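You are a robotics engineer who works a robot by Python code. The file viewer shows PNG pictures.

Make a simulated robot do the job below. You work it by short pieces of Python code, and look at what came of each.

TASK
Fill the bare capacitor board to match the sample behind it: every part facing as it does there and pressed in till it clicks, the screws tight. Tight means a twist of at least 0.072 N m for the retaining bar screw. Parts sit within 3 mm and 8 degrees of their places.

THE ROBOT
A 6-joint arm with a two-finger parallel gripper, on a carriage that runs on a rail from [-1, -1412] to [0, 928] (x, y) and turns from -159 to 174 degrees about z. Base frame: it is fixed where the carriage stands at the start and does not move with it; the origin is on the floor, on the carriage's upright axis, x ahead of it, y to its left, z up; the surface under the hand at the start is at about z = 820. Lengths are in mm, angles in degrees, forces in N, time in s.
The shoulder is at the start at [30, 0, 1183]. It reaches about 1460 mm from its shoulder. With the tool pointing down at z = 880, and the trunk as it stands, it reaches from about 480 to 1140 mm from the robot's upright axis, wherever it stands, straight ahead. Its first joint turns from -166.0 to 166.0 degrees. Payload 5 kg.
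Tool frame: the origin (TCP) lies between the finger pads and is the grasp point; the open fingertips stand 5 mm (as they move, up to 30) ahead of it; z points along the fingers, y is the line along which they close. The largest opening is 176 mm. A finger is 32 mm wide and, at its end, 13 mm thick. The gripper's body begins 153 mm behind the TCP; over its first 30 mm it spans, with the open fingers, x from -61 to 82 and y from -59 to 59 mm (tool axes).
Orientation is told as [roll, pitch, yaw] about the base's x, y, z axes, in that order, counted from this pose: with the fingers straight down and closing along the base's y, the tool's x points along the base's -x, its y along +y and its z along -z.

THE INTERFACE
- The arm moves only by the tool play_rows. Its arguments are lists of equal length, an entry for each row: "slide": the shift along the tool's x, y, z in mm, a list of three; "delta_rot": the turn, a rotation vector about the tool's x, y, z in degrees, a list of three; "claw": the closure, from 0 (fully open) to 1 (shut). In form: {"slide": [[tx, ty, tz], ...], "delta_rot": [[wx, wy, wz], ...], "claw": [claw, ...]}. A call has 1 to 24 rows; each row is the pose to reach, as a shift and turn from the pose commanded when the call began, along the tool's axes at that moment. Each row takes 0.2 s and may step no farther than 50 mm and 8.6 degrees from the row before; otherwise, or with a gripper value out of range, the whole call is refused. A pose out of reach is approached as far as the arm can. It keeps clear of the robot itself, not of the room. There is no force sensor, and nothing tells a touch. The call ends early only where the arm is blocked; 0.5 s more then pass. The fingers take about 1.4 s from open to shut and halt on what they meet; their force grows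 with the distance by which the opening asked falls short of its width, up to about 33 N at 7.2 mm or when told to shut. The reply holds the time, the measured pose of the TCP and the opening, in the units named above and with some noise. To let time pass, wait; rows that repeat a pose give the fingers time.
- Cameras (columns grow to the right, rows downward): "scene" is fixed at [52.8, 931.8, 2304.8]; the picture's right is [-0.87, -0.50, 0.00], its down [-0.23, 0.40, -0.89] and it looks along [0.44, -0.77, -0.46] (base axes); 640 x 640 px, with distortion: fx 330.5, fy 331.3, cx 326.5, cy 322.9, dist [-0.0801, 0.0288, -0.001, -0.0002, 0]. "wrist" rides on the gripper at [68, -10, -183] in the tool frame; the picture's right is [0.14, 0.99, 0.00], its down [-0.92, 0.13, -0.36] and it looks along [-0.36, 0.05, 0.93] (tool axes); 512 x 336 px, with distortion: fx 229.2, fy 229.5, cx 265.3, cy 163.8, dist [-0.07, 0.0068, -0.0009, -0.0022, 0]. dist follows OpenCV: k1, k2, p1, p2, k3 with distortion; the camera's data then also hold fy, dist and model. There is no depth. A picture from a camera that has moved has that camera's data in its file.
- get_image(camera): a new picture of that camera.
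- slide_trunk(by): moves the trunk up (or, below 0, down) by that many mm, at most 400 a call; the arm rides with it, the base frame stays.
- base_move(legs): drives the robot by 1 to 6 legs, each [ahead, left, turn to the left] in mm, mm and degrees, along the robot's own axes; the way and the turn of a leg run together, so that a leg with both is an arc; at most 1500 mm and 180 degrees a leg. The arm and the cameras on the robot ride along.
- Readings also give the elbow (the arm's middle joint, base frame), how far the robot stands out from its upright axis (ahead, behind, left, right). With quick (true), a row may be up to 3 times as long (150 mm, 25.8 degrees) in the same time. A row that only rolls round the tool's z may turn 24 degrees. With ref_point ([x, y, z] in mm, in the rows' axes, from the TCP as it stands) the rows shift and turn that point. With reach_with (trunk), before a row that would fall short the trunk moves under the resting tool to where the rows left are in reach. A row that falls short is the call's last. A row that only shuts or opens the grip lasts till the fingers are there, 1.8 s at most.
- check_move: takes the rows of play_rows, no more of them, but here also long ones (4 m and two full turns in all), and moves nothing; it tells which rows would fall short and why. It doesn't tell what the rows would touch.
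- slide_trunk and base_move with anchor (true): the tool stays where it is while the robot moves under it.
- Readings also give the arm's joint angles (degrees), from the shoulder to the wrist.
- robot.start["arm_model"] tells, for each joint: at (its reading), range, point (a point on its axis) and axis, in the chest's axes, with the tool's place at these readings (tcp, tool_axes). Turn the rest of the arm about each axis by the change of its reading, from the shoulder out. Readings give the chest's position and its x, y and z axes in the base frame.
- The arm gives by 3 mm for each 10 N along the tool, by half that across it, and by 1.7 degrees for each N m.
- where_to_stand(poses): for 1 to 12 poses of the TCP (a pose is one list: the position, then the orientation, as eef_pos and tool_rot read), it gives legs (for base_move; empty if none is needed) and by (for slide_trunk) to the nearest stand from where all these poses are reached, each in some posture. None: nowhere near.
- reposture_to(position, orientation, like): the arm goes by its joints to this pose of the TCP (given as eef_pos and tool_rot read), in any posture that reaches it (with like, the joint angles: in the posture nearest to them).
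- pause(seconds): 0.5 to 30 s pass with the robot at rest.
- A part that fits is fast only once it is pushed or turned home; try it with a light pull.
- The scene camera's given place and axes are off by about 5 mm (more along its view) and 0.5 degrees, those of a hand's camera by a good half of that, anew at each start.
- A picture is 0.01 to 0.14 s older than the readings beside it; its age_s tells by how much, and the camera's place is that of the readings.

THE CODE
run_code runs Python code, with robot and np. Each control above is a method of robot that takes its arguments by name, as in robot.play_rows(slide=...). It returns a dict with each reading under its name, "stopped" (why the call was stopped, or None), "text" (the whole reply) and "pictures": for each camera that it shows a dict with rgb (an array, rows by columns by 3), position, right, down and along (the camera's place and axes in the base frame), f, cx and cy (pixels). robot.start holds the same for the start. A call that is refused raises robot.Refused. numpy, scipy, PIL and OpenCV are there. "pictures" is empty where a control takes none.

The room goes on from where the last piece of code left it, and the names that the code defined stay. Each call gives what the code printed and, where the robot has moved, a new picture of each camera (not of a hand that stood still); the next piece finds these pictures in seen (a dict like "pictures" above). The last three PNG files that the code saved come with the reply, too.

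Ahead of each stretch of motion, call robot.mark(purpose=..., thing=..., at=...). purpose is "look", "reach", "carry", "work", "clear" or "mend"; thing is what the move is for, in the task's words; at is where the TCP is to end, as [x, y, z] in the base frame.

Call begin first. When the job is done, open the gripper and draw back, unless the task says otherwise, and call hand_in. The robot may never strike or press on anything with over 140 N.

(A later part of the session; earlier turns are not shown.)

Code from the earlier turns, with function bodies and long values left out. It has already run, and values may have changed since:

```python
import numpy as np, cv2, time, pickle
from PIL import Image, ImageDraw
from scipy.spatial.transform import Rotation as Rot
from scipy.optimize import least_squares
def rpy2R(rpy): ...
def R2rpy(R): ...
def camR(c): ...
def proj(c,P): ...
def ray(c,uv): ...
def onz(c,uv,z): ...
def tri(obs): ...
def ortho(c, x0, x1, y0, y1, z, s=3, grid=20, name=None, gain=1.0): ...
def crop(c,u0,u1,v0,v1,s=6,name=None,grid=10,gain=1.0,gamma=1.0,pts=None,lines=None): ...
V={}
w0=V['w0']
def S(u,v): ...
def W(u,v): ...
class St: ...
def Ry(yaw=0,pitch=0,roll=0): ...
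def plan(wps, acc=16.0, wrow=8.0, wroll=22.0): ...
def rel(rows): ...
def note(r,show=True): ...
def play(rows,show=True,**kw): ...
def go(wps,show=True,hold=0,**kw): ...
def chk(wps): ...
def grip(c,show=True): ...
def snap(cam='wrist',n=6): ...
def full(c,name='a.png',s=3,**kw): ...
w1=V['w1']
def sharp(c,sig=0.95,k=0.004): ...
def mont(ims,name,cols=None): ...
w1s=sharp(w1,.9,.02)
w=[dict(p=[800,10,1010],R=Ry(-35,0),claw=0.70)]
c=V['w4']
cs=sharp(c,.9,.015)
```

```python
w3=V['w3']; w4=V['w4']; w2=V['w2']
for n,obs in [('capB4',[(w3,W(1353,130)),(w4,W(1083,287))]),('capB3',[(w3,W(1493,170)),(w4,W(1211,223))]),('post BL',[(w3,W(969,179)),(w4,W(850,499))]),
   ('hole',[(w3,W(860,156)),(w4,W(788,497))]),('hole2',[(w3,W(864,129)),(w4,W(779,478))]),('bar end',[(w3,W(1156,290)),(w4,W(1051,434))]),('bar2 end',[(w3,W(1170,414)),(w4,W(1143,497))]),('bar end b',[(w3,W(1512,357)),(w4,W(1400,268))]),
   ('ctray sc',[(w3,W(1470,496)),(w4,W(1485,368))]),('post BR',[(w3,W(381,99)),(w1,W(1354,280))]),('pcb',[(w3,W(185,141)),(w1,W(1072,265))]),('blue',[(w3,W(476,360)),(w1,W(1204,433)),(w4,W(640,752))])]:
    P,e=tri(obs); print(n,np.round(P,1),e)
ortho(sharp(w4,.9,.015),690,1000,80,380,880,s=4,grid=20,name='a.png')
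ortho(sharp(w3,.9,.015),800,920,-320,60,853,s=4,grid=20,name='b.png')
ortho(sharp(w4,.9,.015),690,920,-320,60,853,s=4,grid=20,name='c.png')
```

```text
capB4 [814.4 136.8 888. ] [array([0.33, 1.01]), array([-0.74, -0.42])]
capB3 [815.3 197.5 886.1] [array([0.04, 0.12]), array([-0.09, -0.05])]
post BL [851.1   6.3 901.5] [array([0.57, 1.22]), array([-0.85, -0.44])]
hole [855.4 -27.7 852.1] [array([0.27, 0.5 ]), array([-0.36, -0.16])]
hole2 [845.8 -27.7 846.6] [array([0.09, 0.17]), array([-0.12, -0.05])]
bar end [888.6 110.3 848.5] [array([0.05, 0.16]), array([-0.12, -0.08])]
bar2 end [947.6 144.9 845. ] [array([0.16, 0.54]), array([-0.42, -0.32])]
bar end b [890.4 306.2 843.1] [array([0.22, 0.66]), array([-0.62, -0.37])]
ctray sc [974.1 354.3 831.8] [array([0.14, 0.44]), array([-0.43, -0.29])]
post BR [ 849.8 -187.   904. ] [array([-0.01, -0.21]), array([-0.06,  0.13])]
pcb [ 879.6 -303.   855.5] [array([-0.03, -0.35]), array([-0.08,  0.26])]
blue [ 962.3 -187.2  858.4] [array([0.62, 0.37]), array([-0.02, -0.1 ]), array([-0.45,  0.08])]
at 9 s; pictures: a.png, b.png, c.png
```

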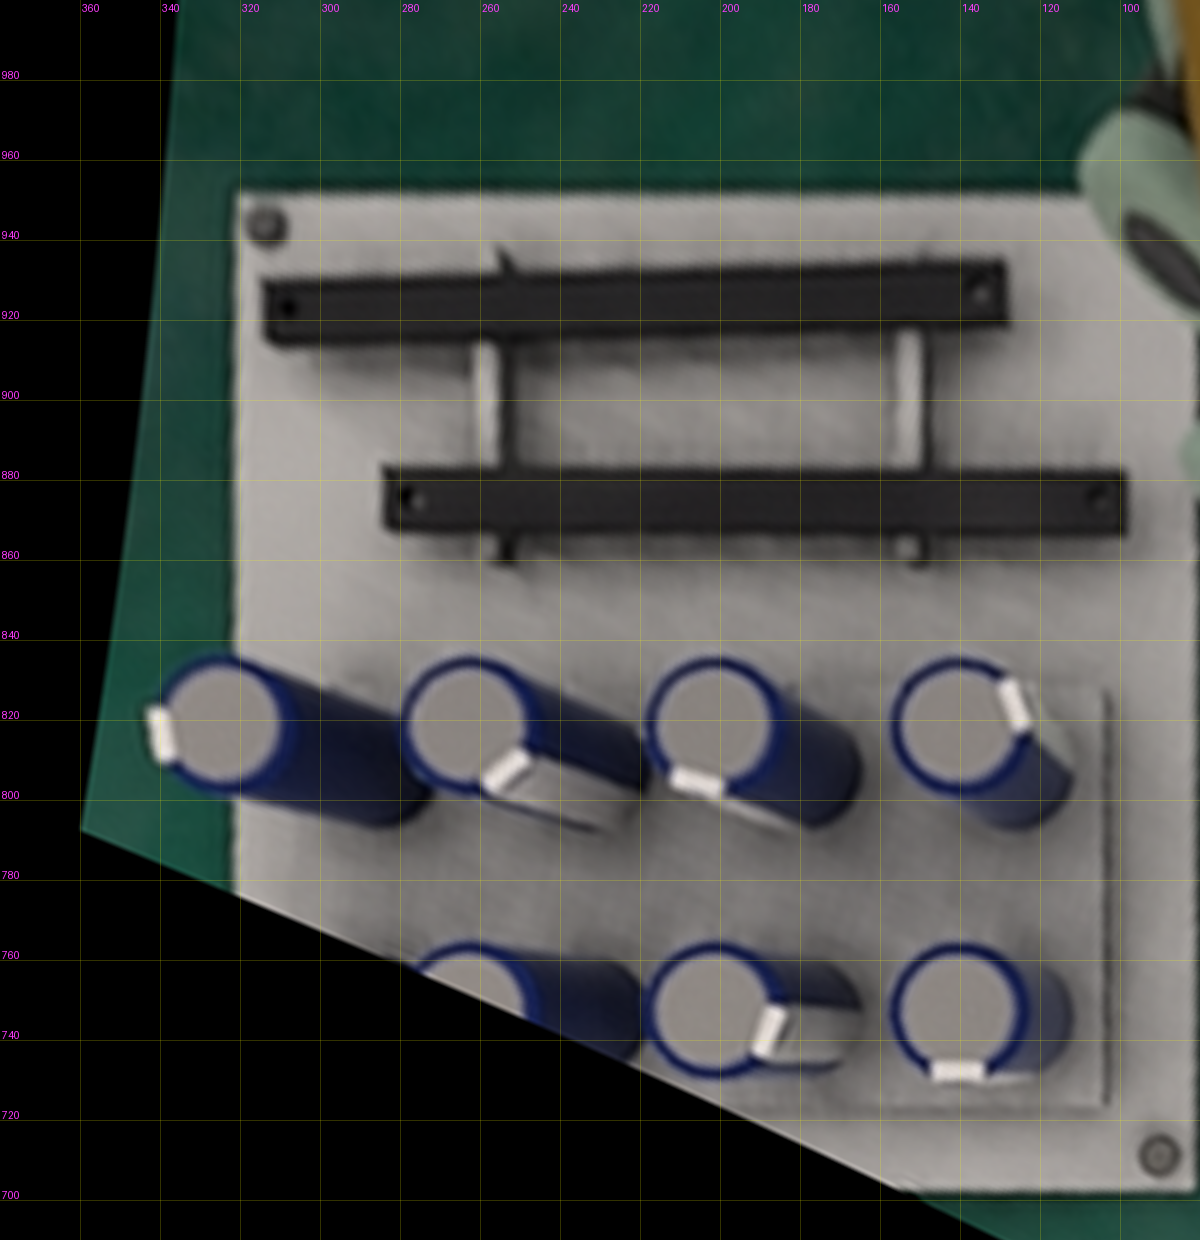

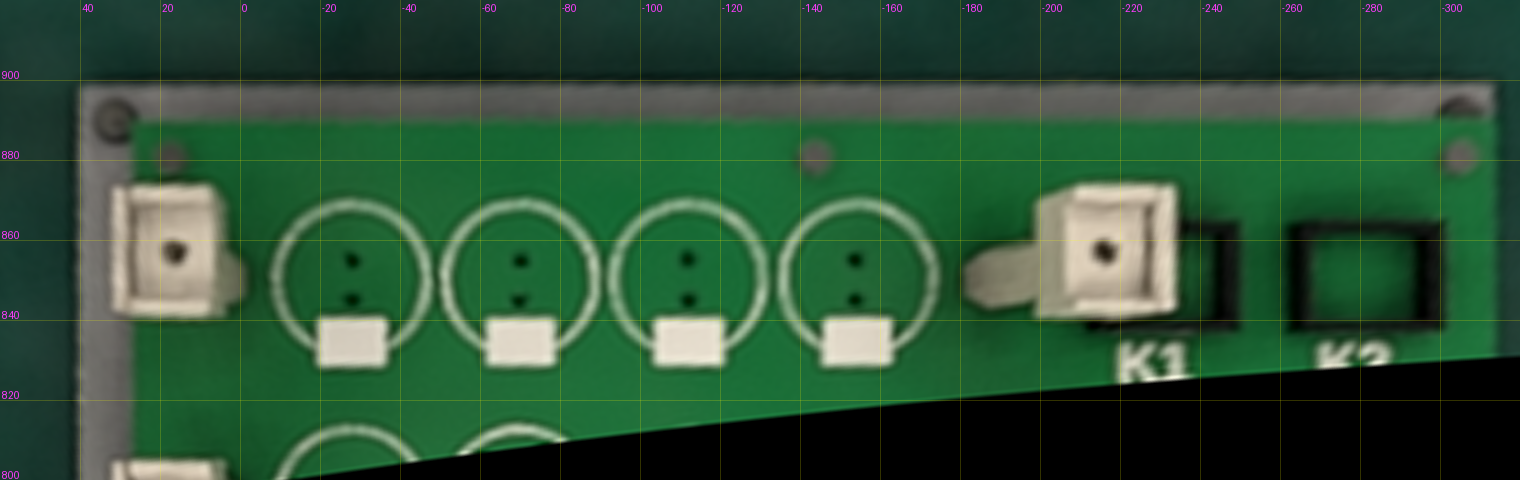

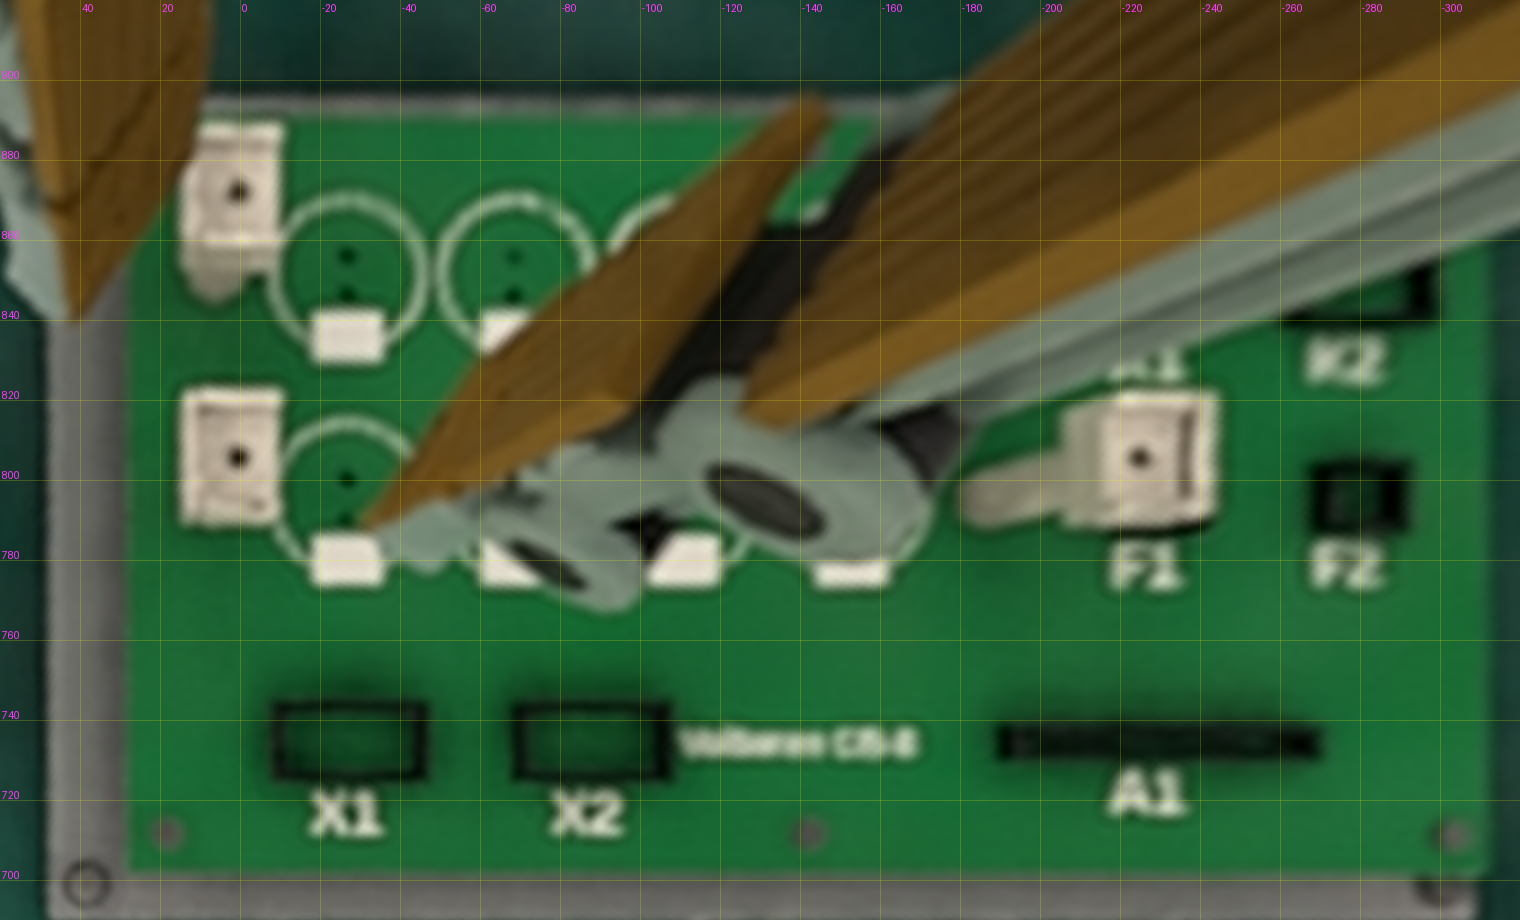

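```python
w=[dict(p=[747,138,985],R=Ry(-90,0))]
chk(w)
robot.mark(purpose='reach',thing='capacitor 1',at=[747,138,893])
go(w)
V['w5']=snap(n=12); c=V['w5']; print(c['position'],c['sd'],c['R'].T@(c['position']-c['tcp']))
cs=sharp(c,.9,.015)
full(cs)
crop(cs,150,390,100,260,s=6,name='b.png',grid=10,gamma=.8)
crop(sharp(w3,.9,.015),0,180,110,240,s=8,name='c.png',grid=10,gamma=.8)
```

```text
10 rows: every row is in reach
t 11.8 cmd [747. 138. 985.] [  0.   0. -90.] | meas [748.3, 137.9, 983.2] [0.2, -0.1, -90.0] d [ 1.3 -0.1 -1.8] w 53.0 j [-11.0, 36.7, 0.0, 108.5, -0.4, 34.5, 101.2] 
[ 736.5  207.7 1166.4] [0.00000000e+00 2.84217094e-14 2.27373675e-13] [  69.48014953  -11.1600165  -183.36161772]
at 12 s; pictures: scene, wrist, a.png, b.png, c.png
```

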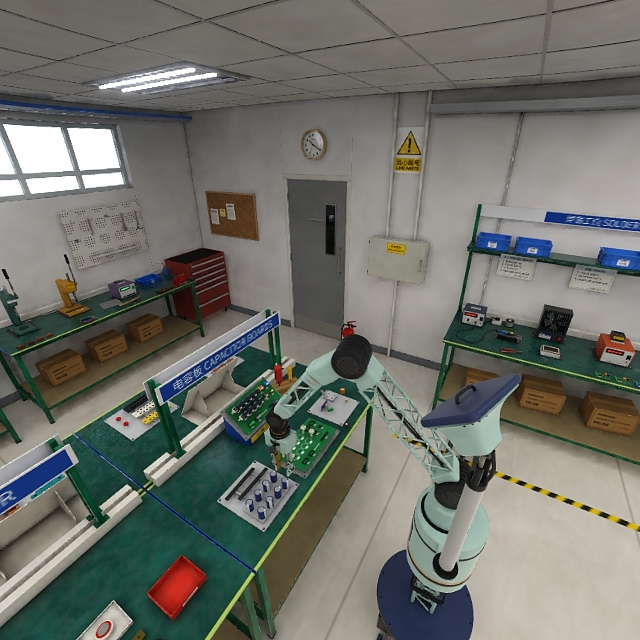

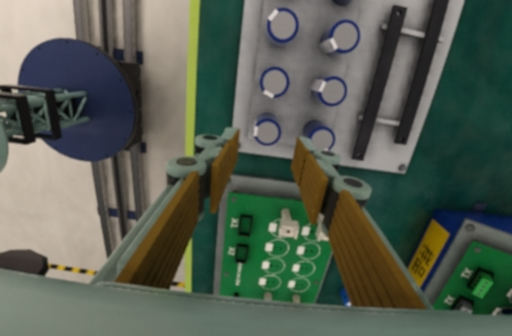

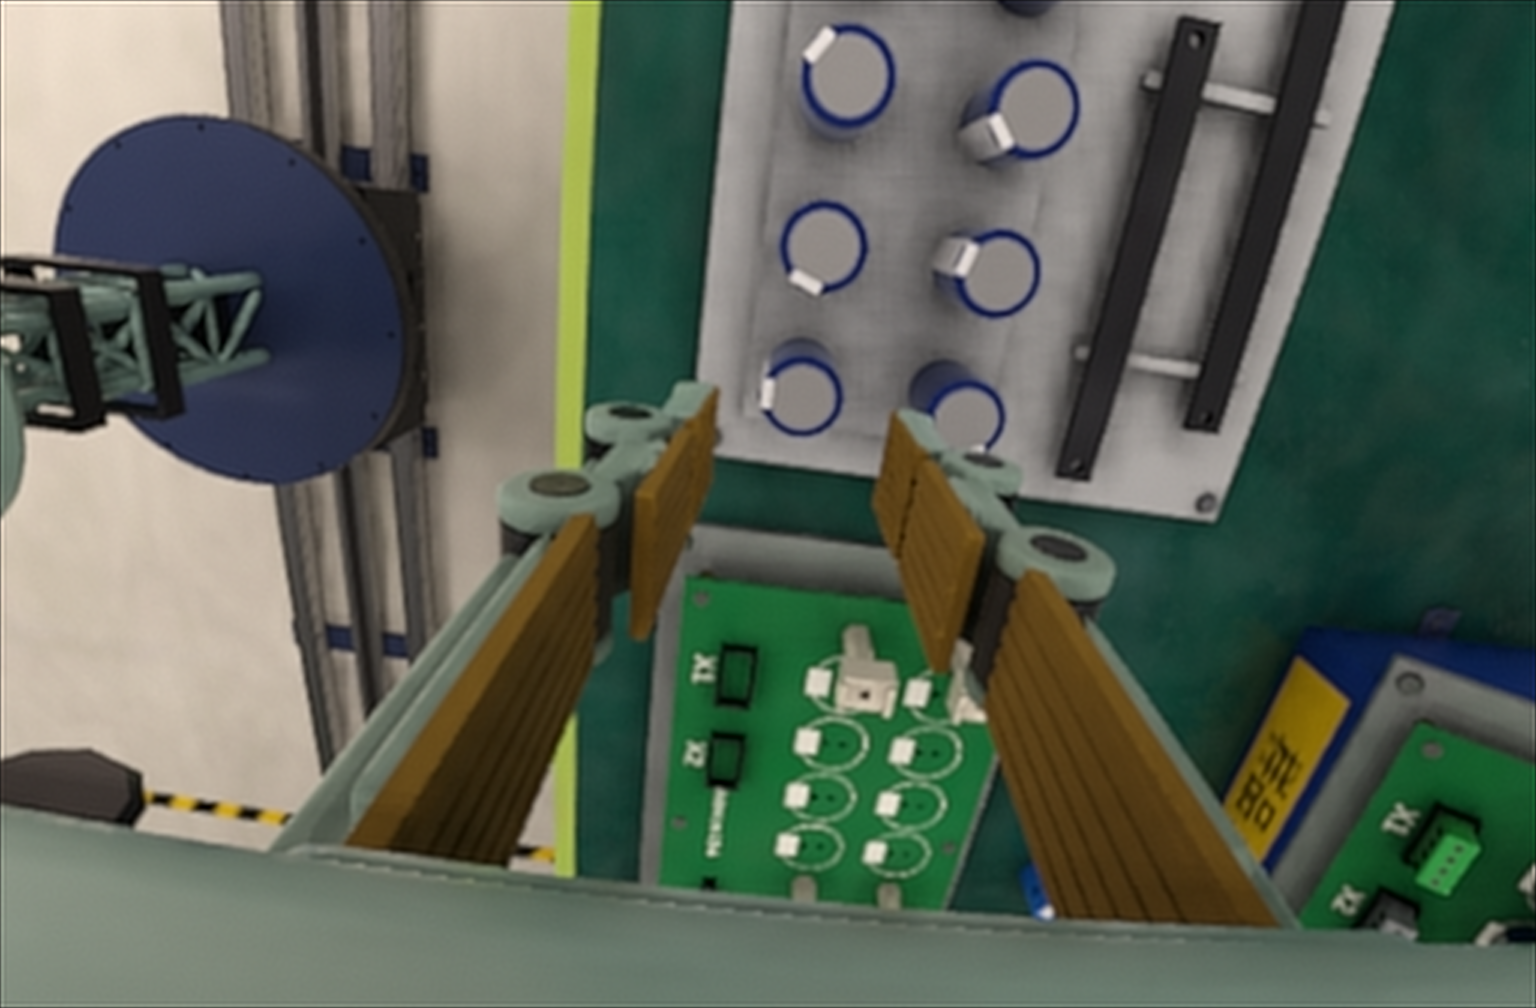

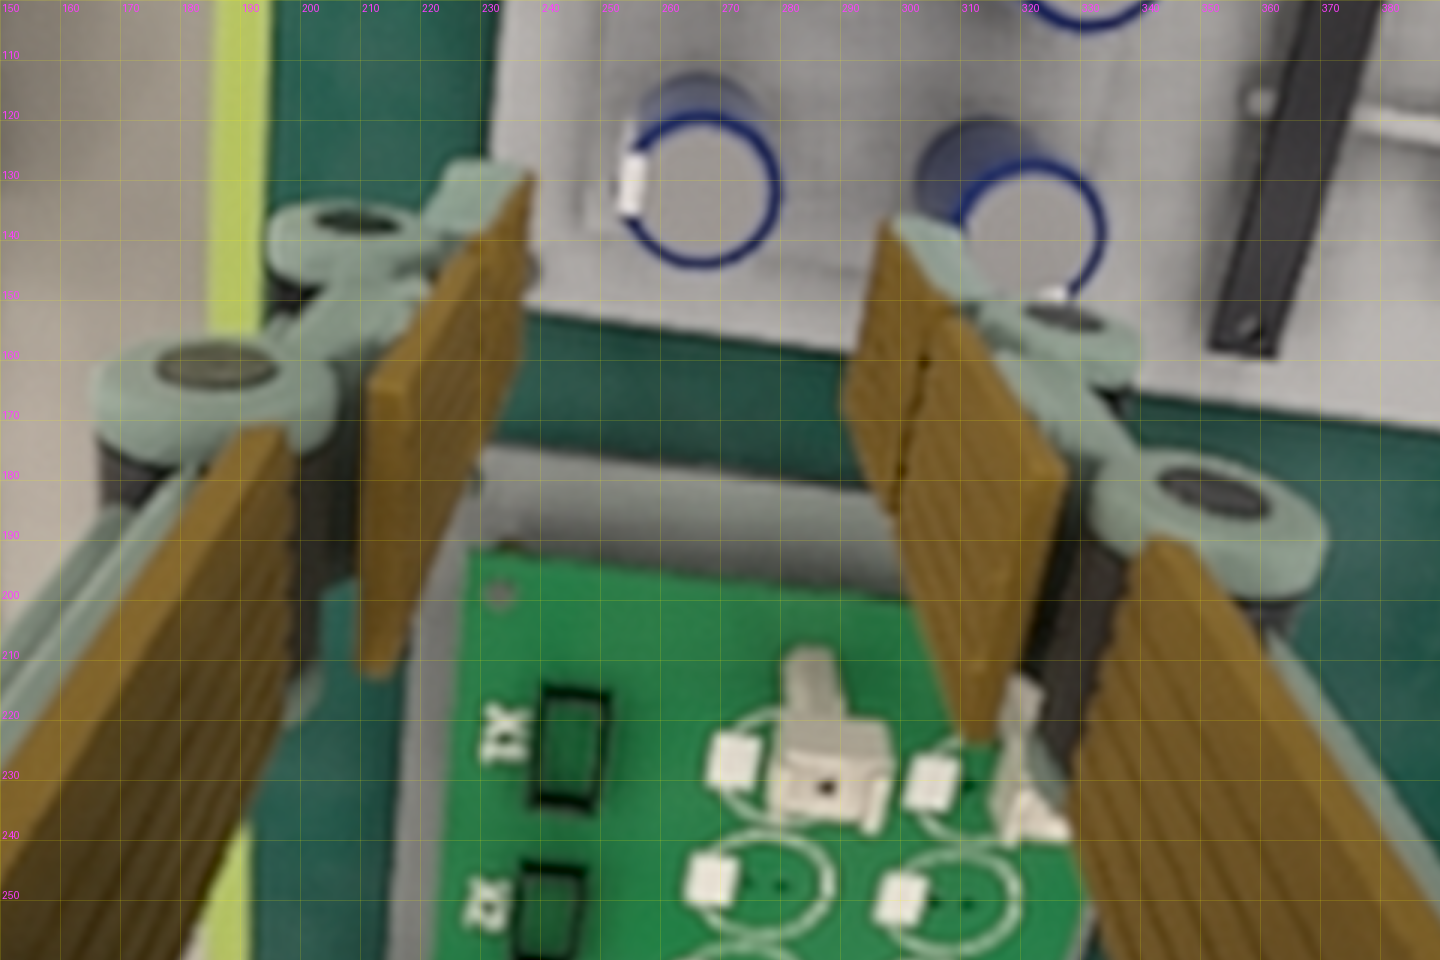

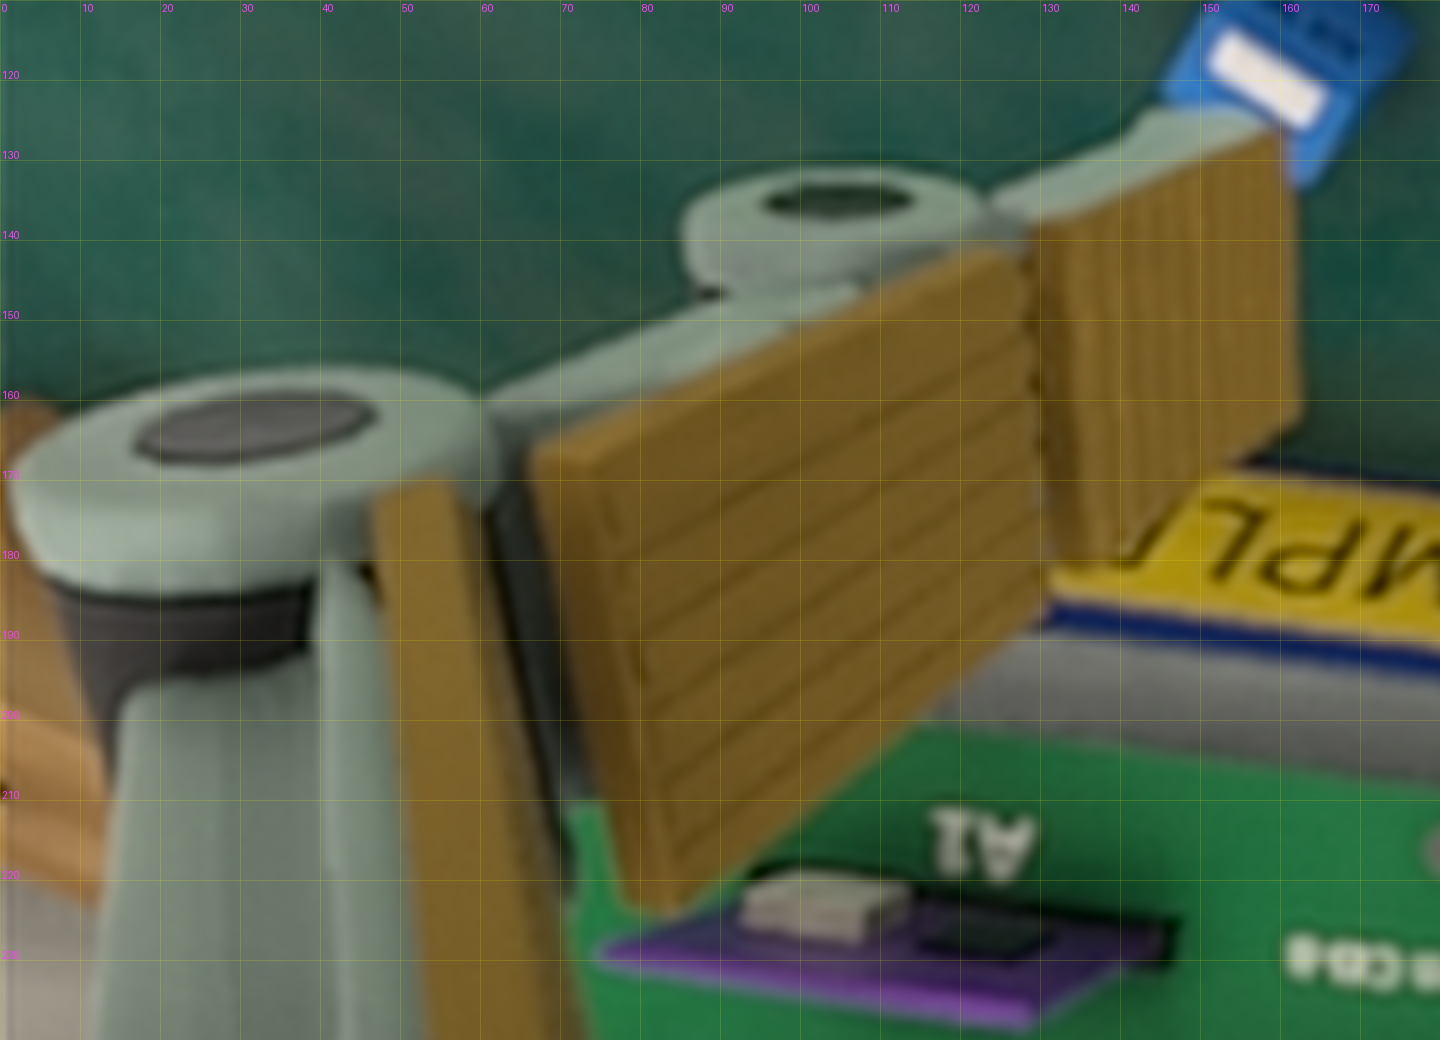

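```python
lib3 = r'''
from scipy.ndimage import gaussian_filter
def sd_box(u,v,a,b):
    du=np.abs(u)-a/2; dv=np.abs(v)-b/2
    return np.hypot(np.maximum(du,0),np.maximum(dv,0))+np.minimum(np.maximum(du,dv),0)
def sd_disc(u,v,r): return np.hypot(u,v)-r
def rfit(c,P,ang,layers,roi,extra=(),fit_ang=False,rad=25,sig=0.95,mask=None,show=False,Rp=None,iters=3,fs=6.):
    # planar model fit. layers(u,v,e)-> list of sdf, painted in order over a sloped background; roi(u,v,e)<0 marks the pixels used
    P=np.array(P,float); Rp=np.eye(3) if Rp is None else Rp
    cs=proj(c,P+np.array([[a,b,0] for a in(-rad,rad) for b in(-rad,rad)])@Rp.T)
    u0,v0=np.floor(cs.min(0)).astype(int)-4; u1,v1=np.ceil(cs.max(0)).astype(int)+5
    u0=max(u0,0); v0=max(v0,0); u1=min(u1,c['rgb'].shape[1]); v1=min(v1,c['rgb'].shape[0])
    if u1-u0<5 or v1-v0<5: return None
    S=3; us=u0+(np.arange((u1-u0)*S)-1)/S; vs=v0+(np.arange((v1-v0)*S)-1)/S
    d=ray(c,np.stack(np.meshgrid(us,vs),-1))@Rp; o=(c['position']-P)@Rp
    G=o+d*(-o[2]/d[...,2])[...,None]; X=G[...,0]; Y=G[...,1]
    px=np.linalg.norm(o)/c['f']/S*1.2
    img=np.asarray(c['rgb'],float)[v0:v1,u0:u1]
    def uvf(q):
        ca,sa=np.cos(np.radians(q[2])),np.sin(np.radians(q[2])); return ca*(X-q[0])+sa*(Y-q[1]),-sa*(X-q[0])+ca*(Y-q[1])
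    def basis(q):
        u,v=uvf(q); al=[np.clip(.5-s/px,0,1) for s in layers(u,v,q[3:])]; B=[]; rest=np.ones_like(u)
        for a in al[::-1]: B.append(a*rest); rest=rest*(1-a)
        B+=[rest,rest*X/rad,rest*Y/rad]
        return np.stack([gaussian_filter(b,sig*S,mode='nearest')[1::S,1::S] for b in B],-1)
    q=np.r_[0,0,ang,extra].astype(float); free=[0,1]+([2] if fit_ang else [])+list(range(3,len(q)))
    for it in range(iters):
        u,v=uvf(q); m=(roi(u,v,q[3:])<0)[1::S,1::S]
        if mask is not None: m&=mask[v0:v1,u0:u1]
        if m.sum()<10: return None
        y=img[m]
        if it==0: wt=np.ones(len(y))
        else:
            A=basis(q)[m]; wt=np.ones(len(y))
            for _ in range(3):
                co=np.linalg.lstsq(A*wt[:,None],y*wt[:,None],rcond=1e-5)[0]; e=np.linalg.norm(A@co-y,axis=1); s_=max(fs,1.5*np.median(e)); wt=1/np.sqrt(1+(e/s_)**2)
        def res(x):
            qq=q.copy(); qq[free]=x; A=basis(qq)[m]*wt[:,None]; yy=y*wt[:,None]
            return (A@np.linalg.lstsq(A,yy,rcond=1e-5)[0]-yy).ravel()
        def jac(x):
            return np.stack([(res(x+h)-res(x-h))/.2 for h in np.eye(len(x))*.1],1)
        o_=least_squares(res,q[free],jac=jac,max_nfev=12,xtol=1e-4,ftol=1e-5); q[free]=o_.x
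    Pn=P+Rp@np.array([q[0],q[1],0]); out=dict(P=Pn,ang=q[2],e=q[3:],uv=proj(c,Pn),rms=np.sqrt(np.mean(o_.fun**2)),n=int(m.sum()))
    if show:
        A=basis(q); co=np.linalg.lstsq(A[m]*wt[:,None],y*wt[:,None],rcond=1e-5)[0]; mod=(A@co)*m[...,None]
        im=np.hstack([img,mod,128+3*(img-mod)*m[...,None]]); k=max(1,int(500/im.shape[1]))
        out['im']=Image.fromarray(np.clip(im,0,255).astype(np.uint8)).resize((im.shape[1]*k,im.shape[0]*k),Image.NEAREST)
    return out
def fit_dot(c,P,r,**kw): return rfit(c,P,0,lambda u,v,e:[sd_disc(u,v,r)],lambda u,v,e:sd_disc(u,v,r+kw_m(c,P)),rad=r+6,**kw)
def kw_m(c,P): return 2.4*np.linalg.norm(np.array(P)-c['position'])/c['f']
def fit_cap(c,P,ang,**kw):
    return rfit(c,P,ang,lambda u,v,e:[sd_disc(u,v,17.3),sd_disc(u,v,e[0]),sd_box(u-e[1],v,5.,12.6)],lambda u,v,e:sd_disc(u,v,16.3),extra=[14.5,15.0],fit_ang=True,rad=21,**kw)
def fit_foot(c,P,ang=0,**kw):
    return rfit(c,P,ang,lambda u,v,e:[np.abs(np.hypot(u,v)-18.7)-.7,np.minimum(sd_disc(u-5,v,1.5),sd_disc(u+5,v,1.5)),sd_box(u+15.5,v,12,17)],lambda u,v,e:np.minimum(sd_disc(u,v,21),sd_box(u+15.5,v,17,21)),rad=26,**kw)
'''
open('lib3.py','w').write(lib3); exec(lib3)
w5=V['w5']
ims=[]
o=rfit(w3,[850,-70,853],0,lambda u,v,e:[np.abs(np.hypot(u,v)-e[0])-.7,np.minimum(sd_disc(u-e[1],v,1.5),sd_disc(u+e[2],v,1.5)),sd_box(u+e[3],v,e[4],e[5])],lambda u,v,e:np.minimum(sd_disc(u,v,21),sd_box(u+15.5,v,17,21)),extra=[18.7,5,5,15.5,12,17],rad=26,show=True,fit_ang=True)
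print({k:v for k,v in o.items() if k!='im'}); ims.append(o['im'])
for c,P,a in [(w5,[746,138,887],180),(w5,[746,198,887],250),(w5,[816,198,887],165),(w4,[746,138,887],180),(w4,[816,198,887],165)]:
    o=fit_cap(c,P,a,show=True); print({k:v for k,v in o.items() if k!='im'}); ims.append(o['im'])
mont(ims,'a.png',2)
```

```text
{'P': array([850.11930938, -70.11489805, 853.        ]), 'ang': np.float64(0.3290985087053954), 'e': array([18.78988879,  4.68952692,  5.38458447, 15.58520854, 11.92198206,
       17.10297598]), 'uv': array([250.95016268,  41.8175468 ]), 'rms': np.float64(2.3597273832098398), 'n': 1211}
{'P': array([749.87597779, 141.2737858 , 887.        ]), 'ang': np.float64(180.1008855966491), 'e': array([13.73538197, 14.80978537]), 'uv': array([266.88723138, 132.25443465]), 'rms': np.float64(1.5573535885309668), 'n': 526}
{'P': array([749.79653338, 201.33466114, 887.        ]), 'ang': np.float64(249.89500539164865), 'e': array([13.79907261, 14.90061902]), 'uv': array([274.20363977,  82.00036798]), 'rms': np.float64(1.6424868680549762), 'n': 649}
{'P': array([819.83908505, 201.45089901, 887.        ]), 'ang': np.float64(165.29477448638144), 'e': array([13.86597894, 14.84440777]), 'uv': array([332.67116695,  91.21088337]), 'rms': np.float64(1.6325198851598124), 'n': 609}
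{'P': array([746.89875971, 138.22902924, 887.        ]), 'ang': np.float64(179.85008585595642), 'e': array([13.8071614 , 14.80534366]), 'uv': array([341.69115647,  42.56495224]), 'rms': np.float64(1.6494290303057484), 'n': 619}
{'P': array([816.90548081, 198.06033998, 887.        ]), 'ang': np.float64(164.30677270988357), 'e': array([13.84517289, 14.83980021]), 'uv': array([404.20694027,  74.75003017]), 'rms': np.float64(1.7005368800250282), 'n': 511}
at 12 s; pictures: a.png
```

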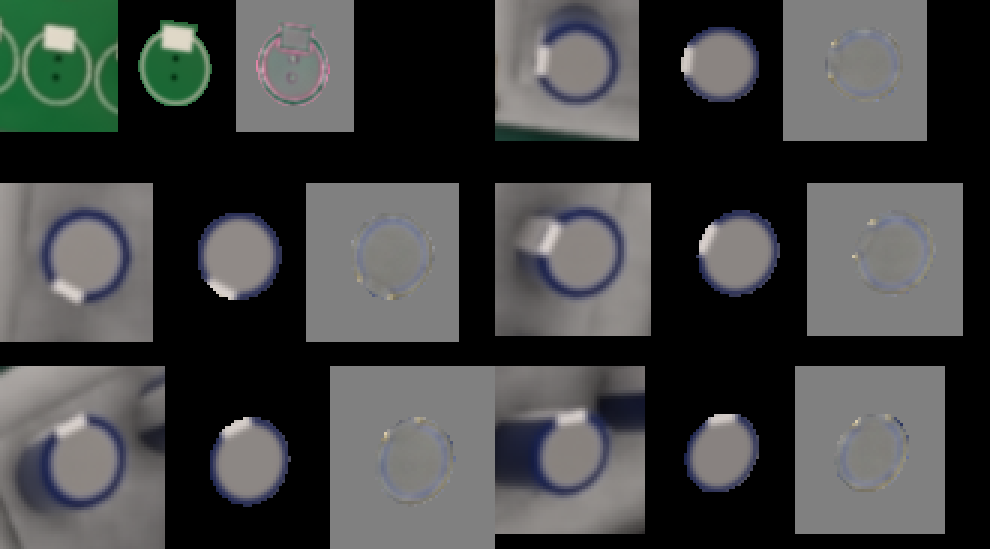

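```python
lib4 = r'''
def handeye():
    ks=[k for k in V if 'tcp' in V[k] and k[0]=='w']
    t=np.mean([V[k]['R'].T@(V[k]['position']-V[k]['tcp']) for k in ks],0)
    Rc=Rot.from_matrix([V[k]['R'].T@camR(V[k]).T for k in ks]).mean().as_matrix()
    return t,Rc
def tcp_of(c):
    R=camR(c).T@HE[1].T; return c['position']-R@HE[0],R
def cor(c,d=None,dv=None):
    d=DEL if d is None else d
    Rw=camR(c).T; o=dict(c)
    p=c['position']+Rw@d[:3]; Rw=Rw@Rot.from_rotvec(np.radians(d[3:6])).as_matrix()
    if dv is not None:
        tcp=c['position']-(camR(c).T@HE[1].T)@HE[0]
        Q=Rot.from_rotvec(np.radians(dv[3:])).as_matrix(); p=tcp+Q@(p-tcp)+dv[:3]; Rw=Q@Rw
    o['position']=p; o['right'],o['down'],o['along']=Rw.T
    return o
def toolcam(c,d=None):
    o=dict(c); o['position']=HE[0].copy(); o['right'],o['down'],o['along']=HE[1].T
    return cor(o,d)
def gmask(c,extra=None):
    w=c['w']; tc=toolcam(c); m=np.ones((336,512),np.uint8)
    zt=5+25*min(1,np.sqrt(max(0,1-(w/176)**2))*1.0)
    def hull(pts): cv2.fillConvexPoly(m,cv2.convexHull(np.round(proj(tc,np.array(pts,float))).astype(np.int32)),0)
    for s in(-1,1):
        hull([[x,s*(w/2+y),zt+z] for x in(-20,20) for y,z in[(-3,3),(17,3),(34,-35),(38,-95),(-3,-95)]])
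        hull([[x,s*y,z] for x in(-22,22) for y,z in[(w/2+2,zt-85),(w/2+40,zt-85),(66,-150),(25,-150)]])
    cv2.fillPoly(m,[np.array([[0,240],[55,240],[55,272],[300,290],[512,305],[512,336],[0,336]])],0)
    if extra is not None: hull(extra)
    m[:2]=0; m[:,:2]=0; m[:,-2:]=0
    return m>0
def vis(c,P,m,r):
    q=(np.array(P)-c['position'])@camR(c).T
    if q[2]<50 or abs(q[0]/q[2])>1.25 or abs(q[1]/q[2])>.85: return 0
    a=np.arange(12)*np.pi/6
    uv=np.round(proj(c,np.array(P)+np.r_[np.c_[r*np.cos(a),r*np.sin(a),0*a],[[0,0,0]]])).astype(int)
    ok=(uv[:,0]>=0)&(uv[:,0]<512)&(uv[:,1]>=0)&(uv[:,1]<336)
    return np.sum(m[uv[ok,1],uv[ok,0]])/13
'''
open('lib4.py','w').write(lib4); exec(lib4)
HE=handeye(); DEL=np.zeros(6); print(HE)
for k in ['w0','w1','w2','w3','w4','w5']:
    p,R=tcp_of(V[k]); print(k,np.round(p-V[k]['cmd'],2),np.round(np.degrees(Rot.from_matrix(R@V[k]['cmdR'].T).as_rotvec()),2),'| meas',np.round(V[k]['tcp']-V[k]['cmd'],2),np.round(np.degrees(Rot.from_matrix(V[k]['R']@V[k]['cmdR'].T).as_rotvec()),2))
F={}
for i,x in enumerate([794.5,850.5]):
    for j,y in enumerate([-153.5,-111.5,-69.5,-27.5]): F['foot%d%d'%(i,j)]=dict(P=np.array([x,y,853.]),t='foot',g='pcb')
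for i,x in enumerate([711,880.5]):
    for j,y in enumerate([-304,-143,18]): F['dot%d%d'%(i,j)]=dict(P=np.array([x,y,854.]),t='dot',r=4,g='dot')
for i,x in enumerate([794.5,850.5]):
    for j,y in enumerate([-187,6.5]): F['post%d%d'%(i,j)]=dict(P=np.array([x,y,903.]),t='dot',r=1.7,g='post')
angs={(0,0):180,(0,1):250,(0,2):130,(1,0):-65,(1,1):165,(1,2):220,(1,3):97}
for (i,j),a in angs.items(): F['cap%d%d'%(i,j)]=dict(P=np.array([748+70*i,139.5+60*j,887.]),t='cap',a=a,g='cap')
for n,P in dict(t00=onz(w0,W(524,365),832),t01=onz(w0,W(861,410),832),t10=[934,-611.5,832],t11=[933.5,-383,832],c00=onz(w4,W(877,101),832),c10=onz(w3,W(1051,433),832),c11=[974,354,832]).items(): F[n]=dict(P=np.array(P,float),t='dot',r=5.5,g='tray')
for n,P in dict(s00=[860.7,-578,846.5],s01=[860,-542.6,846.5],s10=[900,-577.7,846.5],s11=[900.7,-543,846.5]).items(): F[n]=dict(P=np.array(P,float),t='dot',r=3.5,g='scr')
Rs_=Rot.from_euler('y',-30,degrees=True).as_matrix()
for n,obs in dict(sd0=[(w1,W(987,620)),(w2,W(415,78))],sd1=[(w3,W(545,651)),(w2,W(792,128))],sd2=[(w3,W(874,689)),(w2,W(1153,190)),(w5,W(1431,750))]).items():
    P,e=tri(obs); print(n,P,e); F[n]=dict(P=P,t='dot',r=4,g='sdot',Rp=Rs_)
OBS={}
def detect(k,names=None,extra=None,show=None,dv=None):
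    c=cor(V[k],dv=dv); m=gmask(c,extra); ims=[]
    for n,f in F.items():
        if names is not None and n not in names: continue
        if f.get('gone'): continue
        r={'foot':18,'cap':15}.get(f['t'],f.get('r',0)+3)
        if vis(c,f['P'],m,r)<(.99 if f['t']=='dot' else .6): continue
        if f['t']=='foot': o=fit_foot(c,f['P'],mask=m,show=True)
        elif f['t']=='cap': o=fit_cap(c,f['P'],f['a'],mask=m,show=True)
        else: o=fit_dot(c,f['P'],f['r'],mask=m,show=True,Rp=f.get('Rp'))
        if o is None: continue
        OBS[(k,n)]=o
        I=o.pop('im'); I=I.resize((240,int(240*I.height/I.width))); ImageDraw.Draw(I).text((82,0),k+n+' %.1f'%o['rms'],fill=(255,255,0)); ims.append(I)
    return ims
t=time.time(); ims=[]
for k in ['w0','w1','w2','w3','w4','w5']: ims+=detect(k)
print(time.time()-t,len(ims)); mont(ims,'a.png',6)
mont([Image.fromarray((V[k]['rgb']*(.4+.6*gmask(V[k])[...,None])).astype(np.uint8)) for k in ['w3','w5']],'b.png')
```

```text
(array([  67.99221619,   -9.86221114, -183.59763464]), array([[ 1.39470127e-01, -9.23033520e-01, -3.58548748e-01],
       [ 9.90225910e-01,  1.29693516e-01,  5.13053554e-02],
       [-8.55114897e-04, -3.62199824e-01,  9.32100078e-01]]))
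w0 [ 0.07 -0.06 -0.15] [-0.06  0.04 -0.02] | meas [-0.3 -0.5 -0.5] [0. 0. 0.]
w1 [-0.75  1.09 -1.88] [-0.09  0.01  0.08] | meas [-0.7 -0.1 -2.6] [-0.1  -0.    0.07]
w2 [ 1.92 -0.98 -1.17] [-0.16  0.28 -0.1 ] | meas [ 0.2 -0.9 -0.8] [-0.09  0.3  -0.04]
w3 [-0.01  0.86 -2.62] [-0.15 -0.21 -0.26] | meas [ 1.2  0.7 -2.4] [-0.1  -0.2  -0.32]
w4 [-0.8  -2.29 -3.44] [-0.25 -0.38 -0.33] | meas [-0.7 -1.1 -3.5] [-0.29 -0.41 -0.2 ]
w5 [ 0.64  1.22 -1.94] [-0.16 -0.36  0.1 ] | meas [ 1.3 -0.1 -1.8] [-0.1 -0.2  0. ]
sd0 [1077.8518098  -302.59198239  922.92691454] [array([-0.27,  0.36]), array([ 0.35, -0.57])]
sd1 [1078.58691908 -143.48430204  922.57628861] [array([-0.09, -0.05]), array([0.1 , 0.07])]
sd2 [1081.08854676   18.76984177  920.674909  ] [array([0.73, 0.48]), array([0.2, 1.9]), array([-2.7 ,  0.24])]
22.79354214668274 79
at 12 s; pictures: a.png, b.png
```

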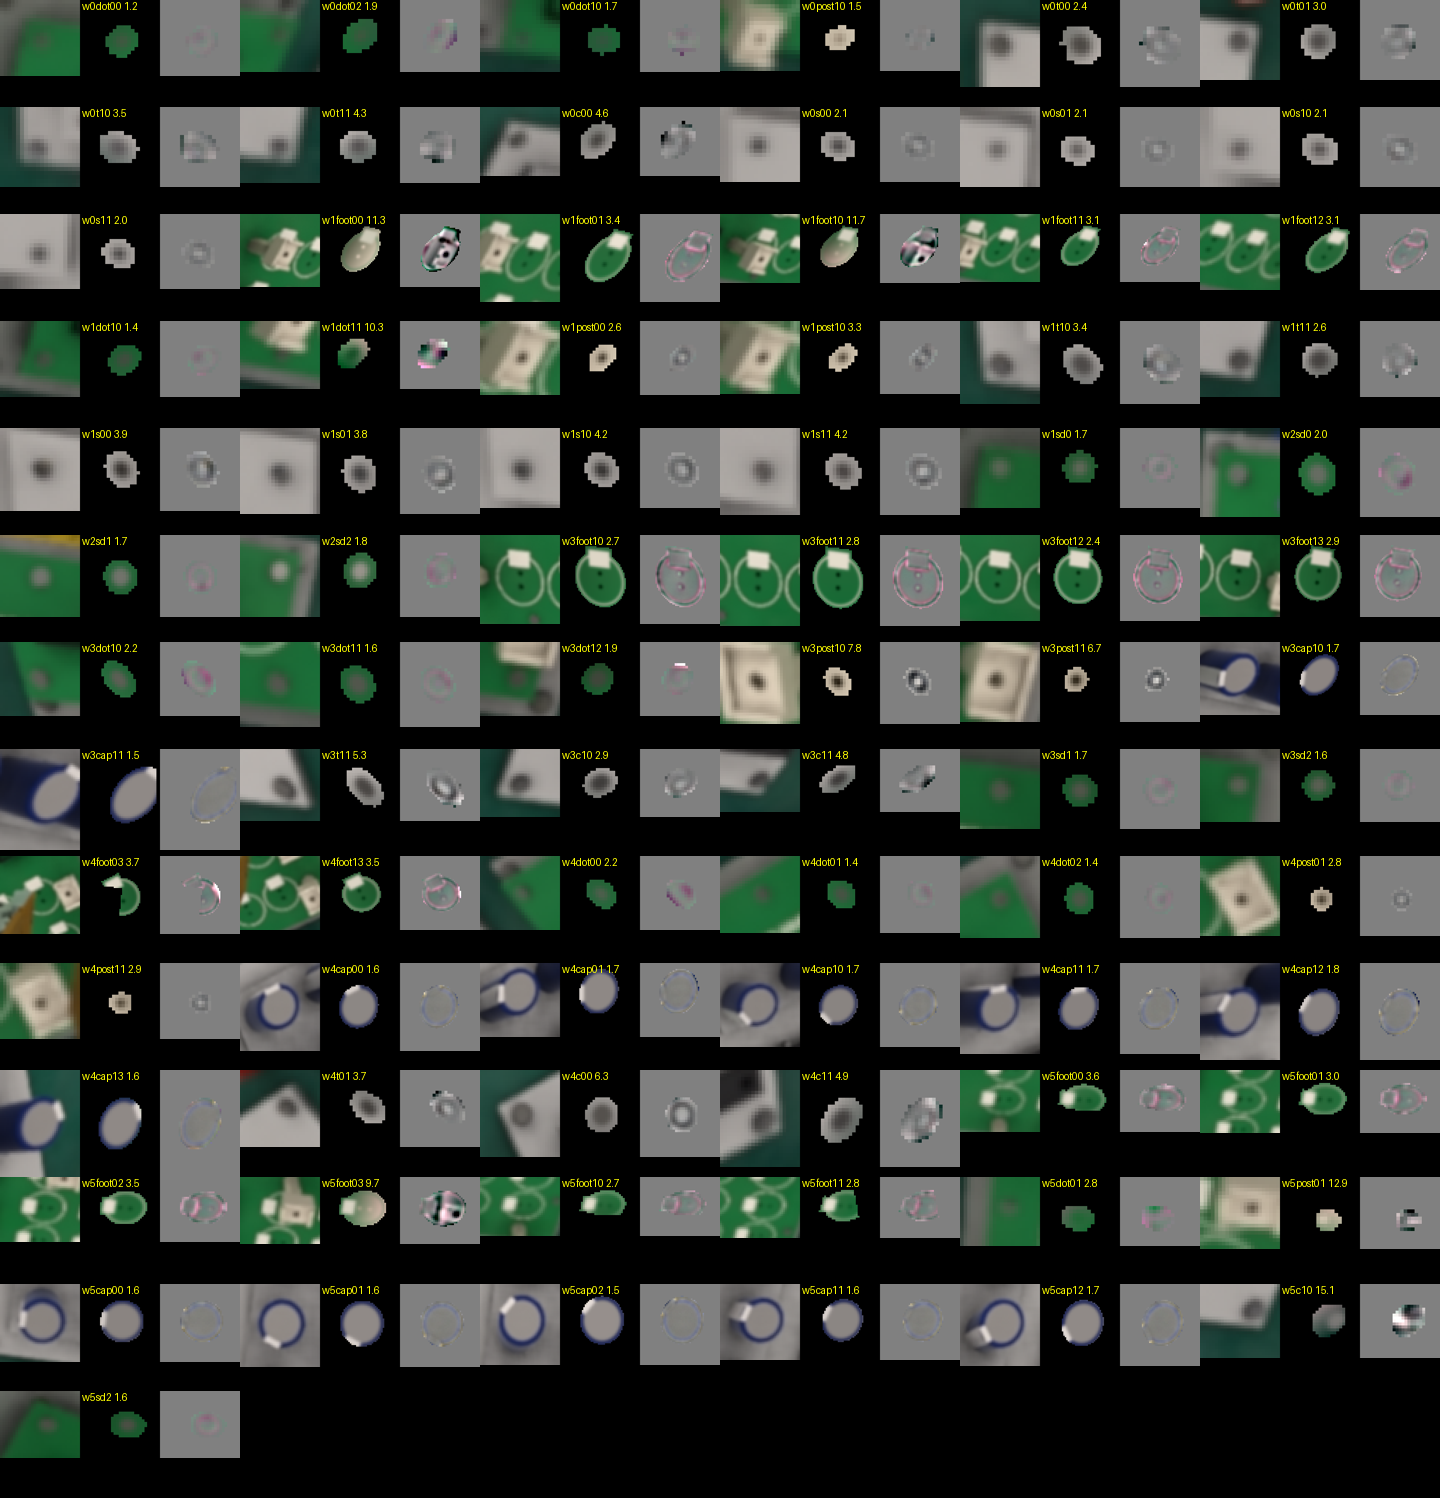

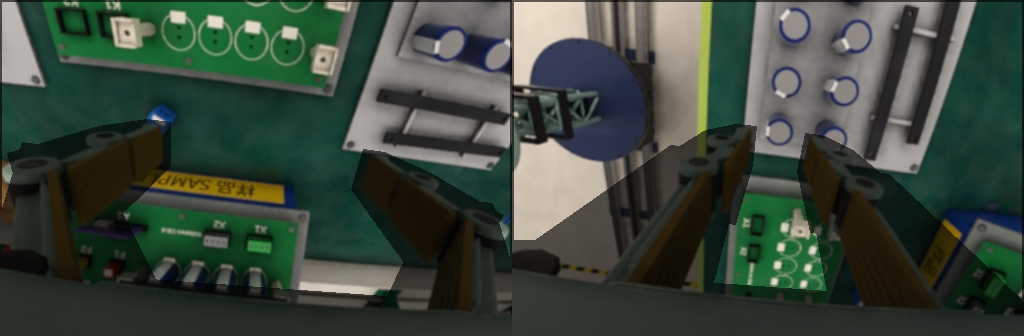

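```python
lib5 = r'''
SIG={'pcb':.12,'cap':.1,'dot':.3,'post':.2,'tray':.4,'scr':.3,'sdot':.3}
BAD=set(); DV={}
def ba(sp=.3,sr=.05,verbose=True,rmax=8):
    global DEL
    ob=[(k,n) for (k,n),o in OBS.items() if (k,n) not in BAD and o['rms']<(rmax if F[n]['g'] not in('pcb','cap') else 4.5)]
    ns=sorted({n for k,n in ob}); ks=sorted({k for k,n in ob}); gs=sorted({F[n]['g'] for n in ns})
    x0=np.r_[DEL,np.concatenate([F[n]['P'] for n in ns]),np.concatenate([DV.get(k,np.zeros(6)) for k in ks])]
    idx={n:i for i,n in enumerate(ns)}
    byk={k:[n for kk,n in ob if kk==k] for k in ks}
    UV={k:np.array([OBS[(k,n)]['uv'] for n in byk[k]]) for k in ks}
    SG={k:np.array([SIG.get(F[n]['g'],.2) for n in byk[k]])[:,None] for k in ks}
    VC={k:{a:b for a,b in V[k].items() if a!='rgb'} for k in ks}
    gi={g:[idx[n] for n in ns if F[n]['g']==g] for g in gs}
    def parts(x):
        d=x[:6]; P=x[6:6+3*len(ns)].reshape(-1,3); dv=x[6+3*len(ns):].reshape(-1,6)
        return d,P,dv,[proj(cor(VC[k],d,dv[i]),P[[idx[n] for n in byk[k]]])-UV[k] for i,k in enumerate(ks)]
    def res(x):
        d,P,dv,E=parts(x); e=np.concatenate([(e/SG[k]).ravel() for e,k in zip(E,ks)])
        r=[np.sign(e)*np.sqrt(4*np.log1p(e*e/4)),d/np.r_[3,3,3,.3,.3,.3],(dv/np.r_[sp,sp,sp,sr,sr,sr]).ravel()]
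        for g in gs:
            if g!='sdot' and len(gi[g])>1: r.append((P[gi[g],2]-P[gi[g],2].mean())/(.1 if g!='tray' else .5))
        r.append((P-x0[6:6+3*len(ns)].reshape(-1,3)).ravel()/50)
        if 'EXTRA' in globals(): r.append(EXTRA(d,{n:P[idx[n]] for n in ns}))
        return np.concatenate(r)
    o=least_squares(res,x0,x_scale=np.ones(len(x0)),max_nfev=40)
    d,P,dv,E=parts(o.x); cov=np.linalg.inv(o.jac.T@o.jac); sd=np.sqrt(np.diag(cov))
    print('cost',round(o.cost,1),'n',2*len(ob),'DEL',np.round(d,2),'+-',np.round(sd[:6],2))
    DEL=d
    for i,n in enumerate(ns): F[n]['P']=P[i]; F[n]['sd']=sd[6+3*i:9+3*i]
    for i,k in enumerate(ks):
        DV[k]=dv[i]
        if verbose: print(k,'dv',np.round(dv[i],2),'rms',np.round(np.sqrt(np.mean(E[i]**2)),2),[(n,np.round(e,1).tolist()) for n,e in zip(byk[k],E[i]) if np.abs(e).max()>.6])
    return o
def showF(pre=''):
    for n in sorted(F):
        if n.startswith(pre) and 'sd' in F[n]: print(n,np.round(F[n]['P'],2),np.round(F[n]['sd'],2),sum(1 for k,m in OBS if m==n))
'''
open('lib5.py','w').write(lib5); exec(lib5)
BAD|={('w5','dot01')}
for sp,sr in [(.01,.002),(.15,.03),(.5,.1)]:
    ba(sp,sr)
showF()
```

```text
cost 74.5 n 144 DEL [-0.28  0.22  6.59 -0.3  -0.01 -0.07] +- [0.27 0.48 0.63 0.05 0.04 0.03]
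w0 dv [ 0.  0. -0.  0. -0. -0.] rms 0.15 []
w1 dv [ 0. -0.  0. -0. -0. -0.] rms 0.24 [('sd0', [-0.2, 1.1])]
w2 dv [-0.  0. -0.  0.  0. -0.] rms 0.13 []
w3 dv [ 0. -0. -0. -0. -0. -0.] rms 0.13 []
w4 dv [-0.  0.  0.  0.  0.  0.] rms 0.43 [('foot13', [0.8, -0.1]), ('cap10', [1.2, -0.7]), ('cap11', [1.4, -0.9])]
w5 dv [-0. -0.  0. -0.  0.  0.] rms 0.61 [('cap00', [-0.0, 1.2]), ('cap01', [0.1, 1.6]), ('cap12', [-0.1, 2.0])]
cost 40.9 n 144 DEL [ 0.47  1.13  6.06 -0.2  -0.01 -0.03] +- [0.36 0.74 0.99 0.07 0.04 0.04]
w0 dv [ 0.06  0.05 -0.02  0.01 -0.01 -0.01] rms 0.13 []
w1 dv [ 0.05 -0.1   0.06 -0.01 -0.01 -0.01] rms 0.17 [('sd0', [-0.3, 0.7])]
w2 dv [-0.1  -0.02 -0.05 -0.    0.01  0.  ] rms 0.19 []
w3 dv [ 0.22 -0.25 -0.25 -0.04 -0.03 -0.02] rms 0.09 []
w4 dv [-0.11  0.61  0.29  0.07  0.01  0.04] rms 0.08 []
w5 dv [-0.11 -0.29 -0.03 -0.02  0.01 -0.02] rms 0.08 []
cost 9.2 n 144 DEL [ 0.08  2.91  2.63 -0.11 -0.01  0.01] +- [0.72 1.23 1.66 0.1  0.07 0.08]
w0 dv [ 0.    0.17 -0.14  0.02  0.02 -0.01] rms 0.08 []
w1 dv [ 0.15 -0.35  0.16 -0.02 -0.03 -0.04] rms 0.06 []
w2 dv [-0.31 -0.02 -0.13  0.01  0.03 -0.01] rms 0.05 []
w3 dv [ 0.55 -0.22 -0.38 -0.01 -0.04 -0.02] rms 0.04 []
w4 dv [-0.22  0.9   0.42  0.04  0.01  0.1 ] rms 0.04 []
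w5 dv [-0.18 -0.49  0.06 -0.02  0.01 -0.03] rms 0.02 []
c00 [710.38  97.22 829.22] [0.85 0.95 2.3 ] 2
c10 [979.08  96.93 829.16] [0.99 1.02 2.32] 2
c11 [978.98 355.82 829.14] [1.02 1.53 2.3 ] 2
cap00 [750.23 136.89 887.13] [0.65 0.67 2.27] 2
cap01 [750.22 196.71 887.14] [0.67 0.73 2.27] 2
cap02 [750.22 256.42 887.13] [0.7  0.83 2.27] 1
cap10 [819.94 136.91 887.15] [0.56 0.62 2.27] 2
cap11 [819.89 196.71 887.11] [0.57 0.68 2.27] 3
cap12 [819.88 256.48 887.15] [0.61 0.79 2.27] 2
cap13 [819.96 316.31 887.13] [0.66 0.95 2.27] 1
dot00 [ 715.46 -302.26  855.18] [0.94 0.93 2.17] 2
dot01 [ 715.65 -142.11  855.18] [0.89 0.91 2.17] 2
dot02 [715.26  16.98 855.18] [0.78 0.81 2.17] 2
dot10 [ 884.92 -302.18  855.19] [0.8  0.79 2.17] 3
dot11 [ 885.04 -142.48  855.18] [0.73 0.73 2.17] 2
dot12 [884.95  17.19 855.18] [0.66 0.73 2.17] 1
foot00 [ 799.08 -153.8   853.2 ] [0.75 0.84 2.19] 2
foot01 [ 799.06 -111.59  853.2 ] [0.68 0.71 2.19] 2
foot02 [799.05 -69.83 853.2 ] [0.69 0.7  2.19] 1
foot03 [798.89 -27.61 853.2 ] [0.64 0.67 2.19] 2
foot10 [ 854.96 -153.52  853.2 ] [0.67 0.72 2.19] 3
foot11 [ 854.97 -111.49  853.21] [0.63 0.65 2.19] 3
foot12 [854.97 -69.66 853.19] [0.61 0.64 2.19] 2
foot13 [854.86 -27.68 853.2 ] [0.58 0.62 2.19] 2
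post00 [ 799.09 -186.27  903.46] [0.69 0.83 2.12] 1
post01 [798.62   5.48 903.46] [0.65 0.68 2.12] 2
post10 [ 854.85 -186.23  903.46] [0.66 0.7  2.11] 3
post11 [854.81   5.34 903.45] [0.56 0.62 2.12] 2
s00 [ 865.85 -577.46  845.29] [1.26 1.22 3.1 ] 2
s01 [ 865.35 -542.45  845.29] [1.23 1.09 3.1 ] 2
s10 [ 905.7  -577.34  845.29] [1.4  1.21 3.1 ] 2
s11 [ 905.53 -542.09  845.29] [1.37 1.1  3.1 ] 2
sd0 [1082.47 -302.26  923.53] [0.96 0.84 2.26] 2
sd1 [1082.67 -142.75  923.02] [1.02 0.72 2.43] 2
sd2 [1082.18   17.17  923.22] [0.86 0.6  2.28] 3
t00 [ 710.64 -612.12  829.16] [1.37 1.4  2.32] 1
t01 [ 710.49 -382.53  829.05] [1.08 1.11 2.28] 2
t10 [ 940.11 -611.66  829.15] [1.32 1.23 2.32] 2
t11 [ 939.76 -382.66  829.28] [0.97 0.92 2.26] 3
at 12 s; pictures: none, as the robot has not moved
```

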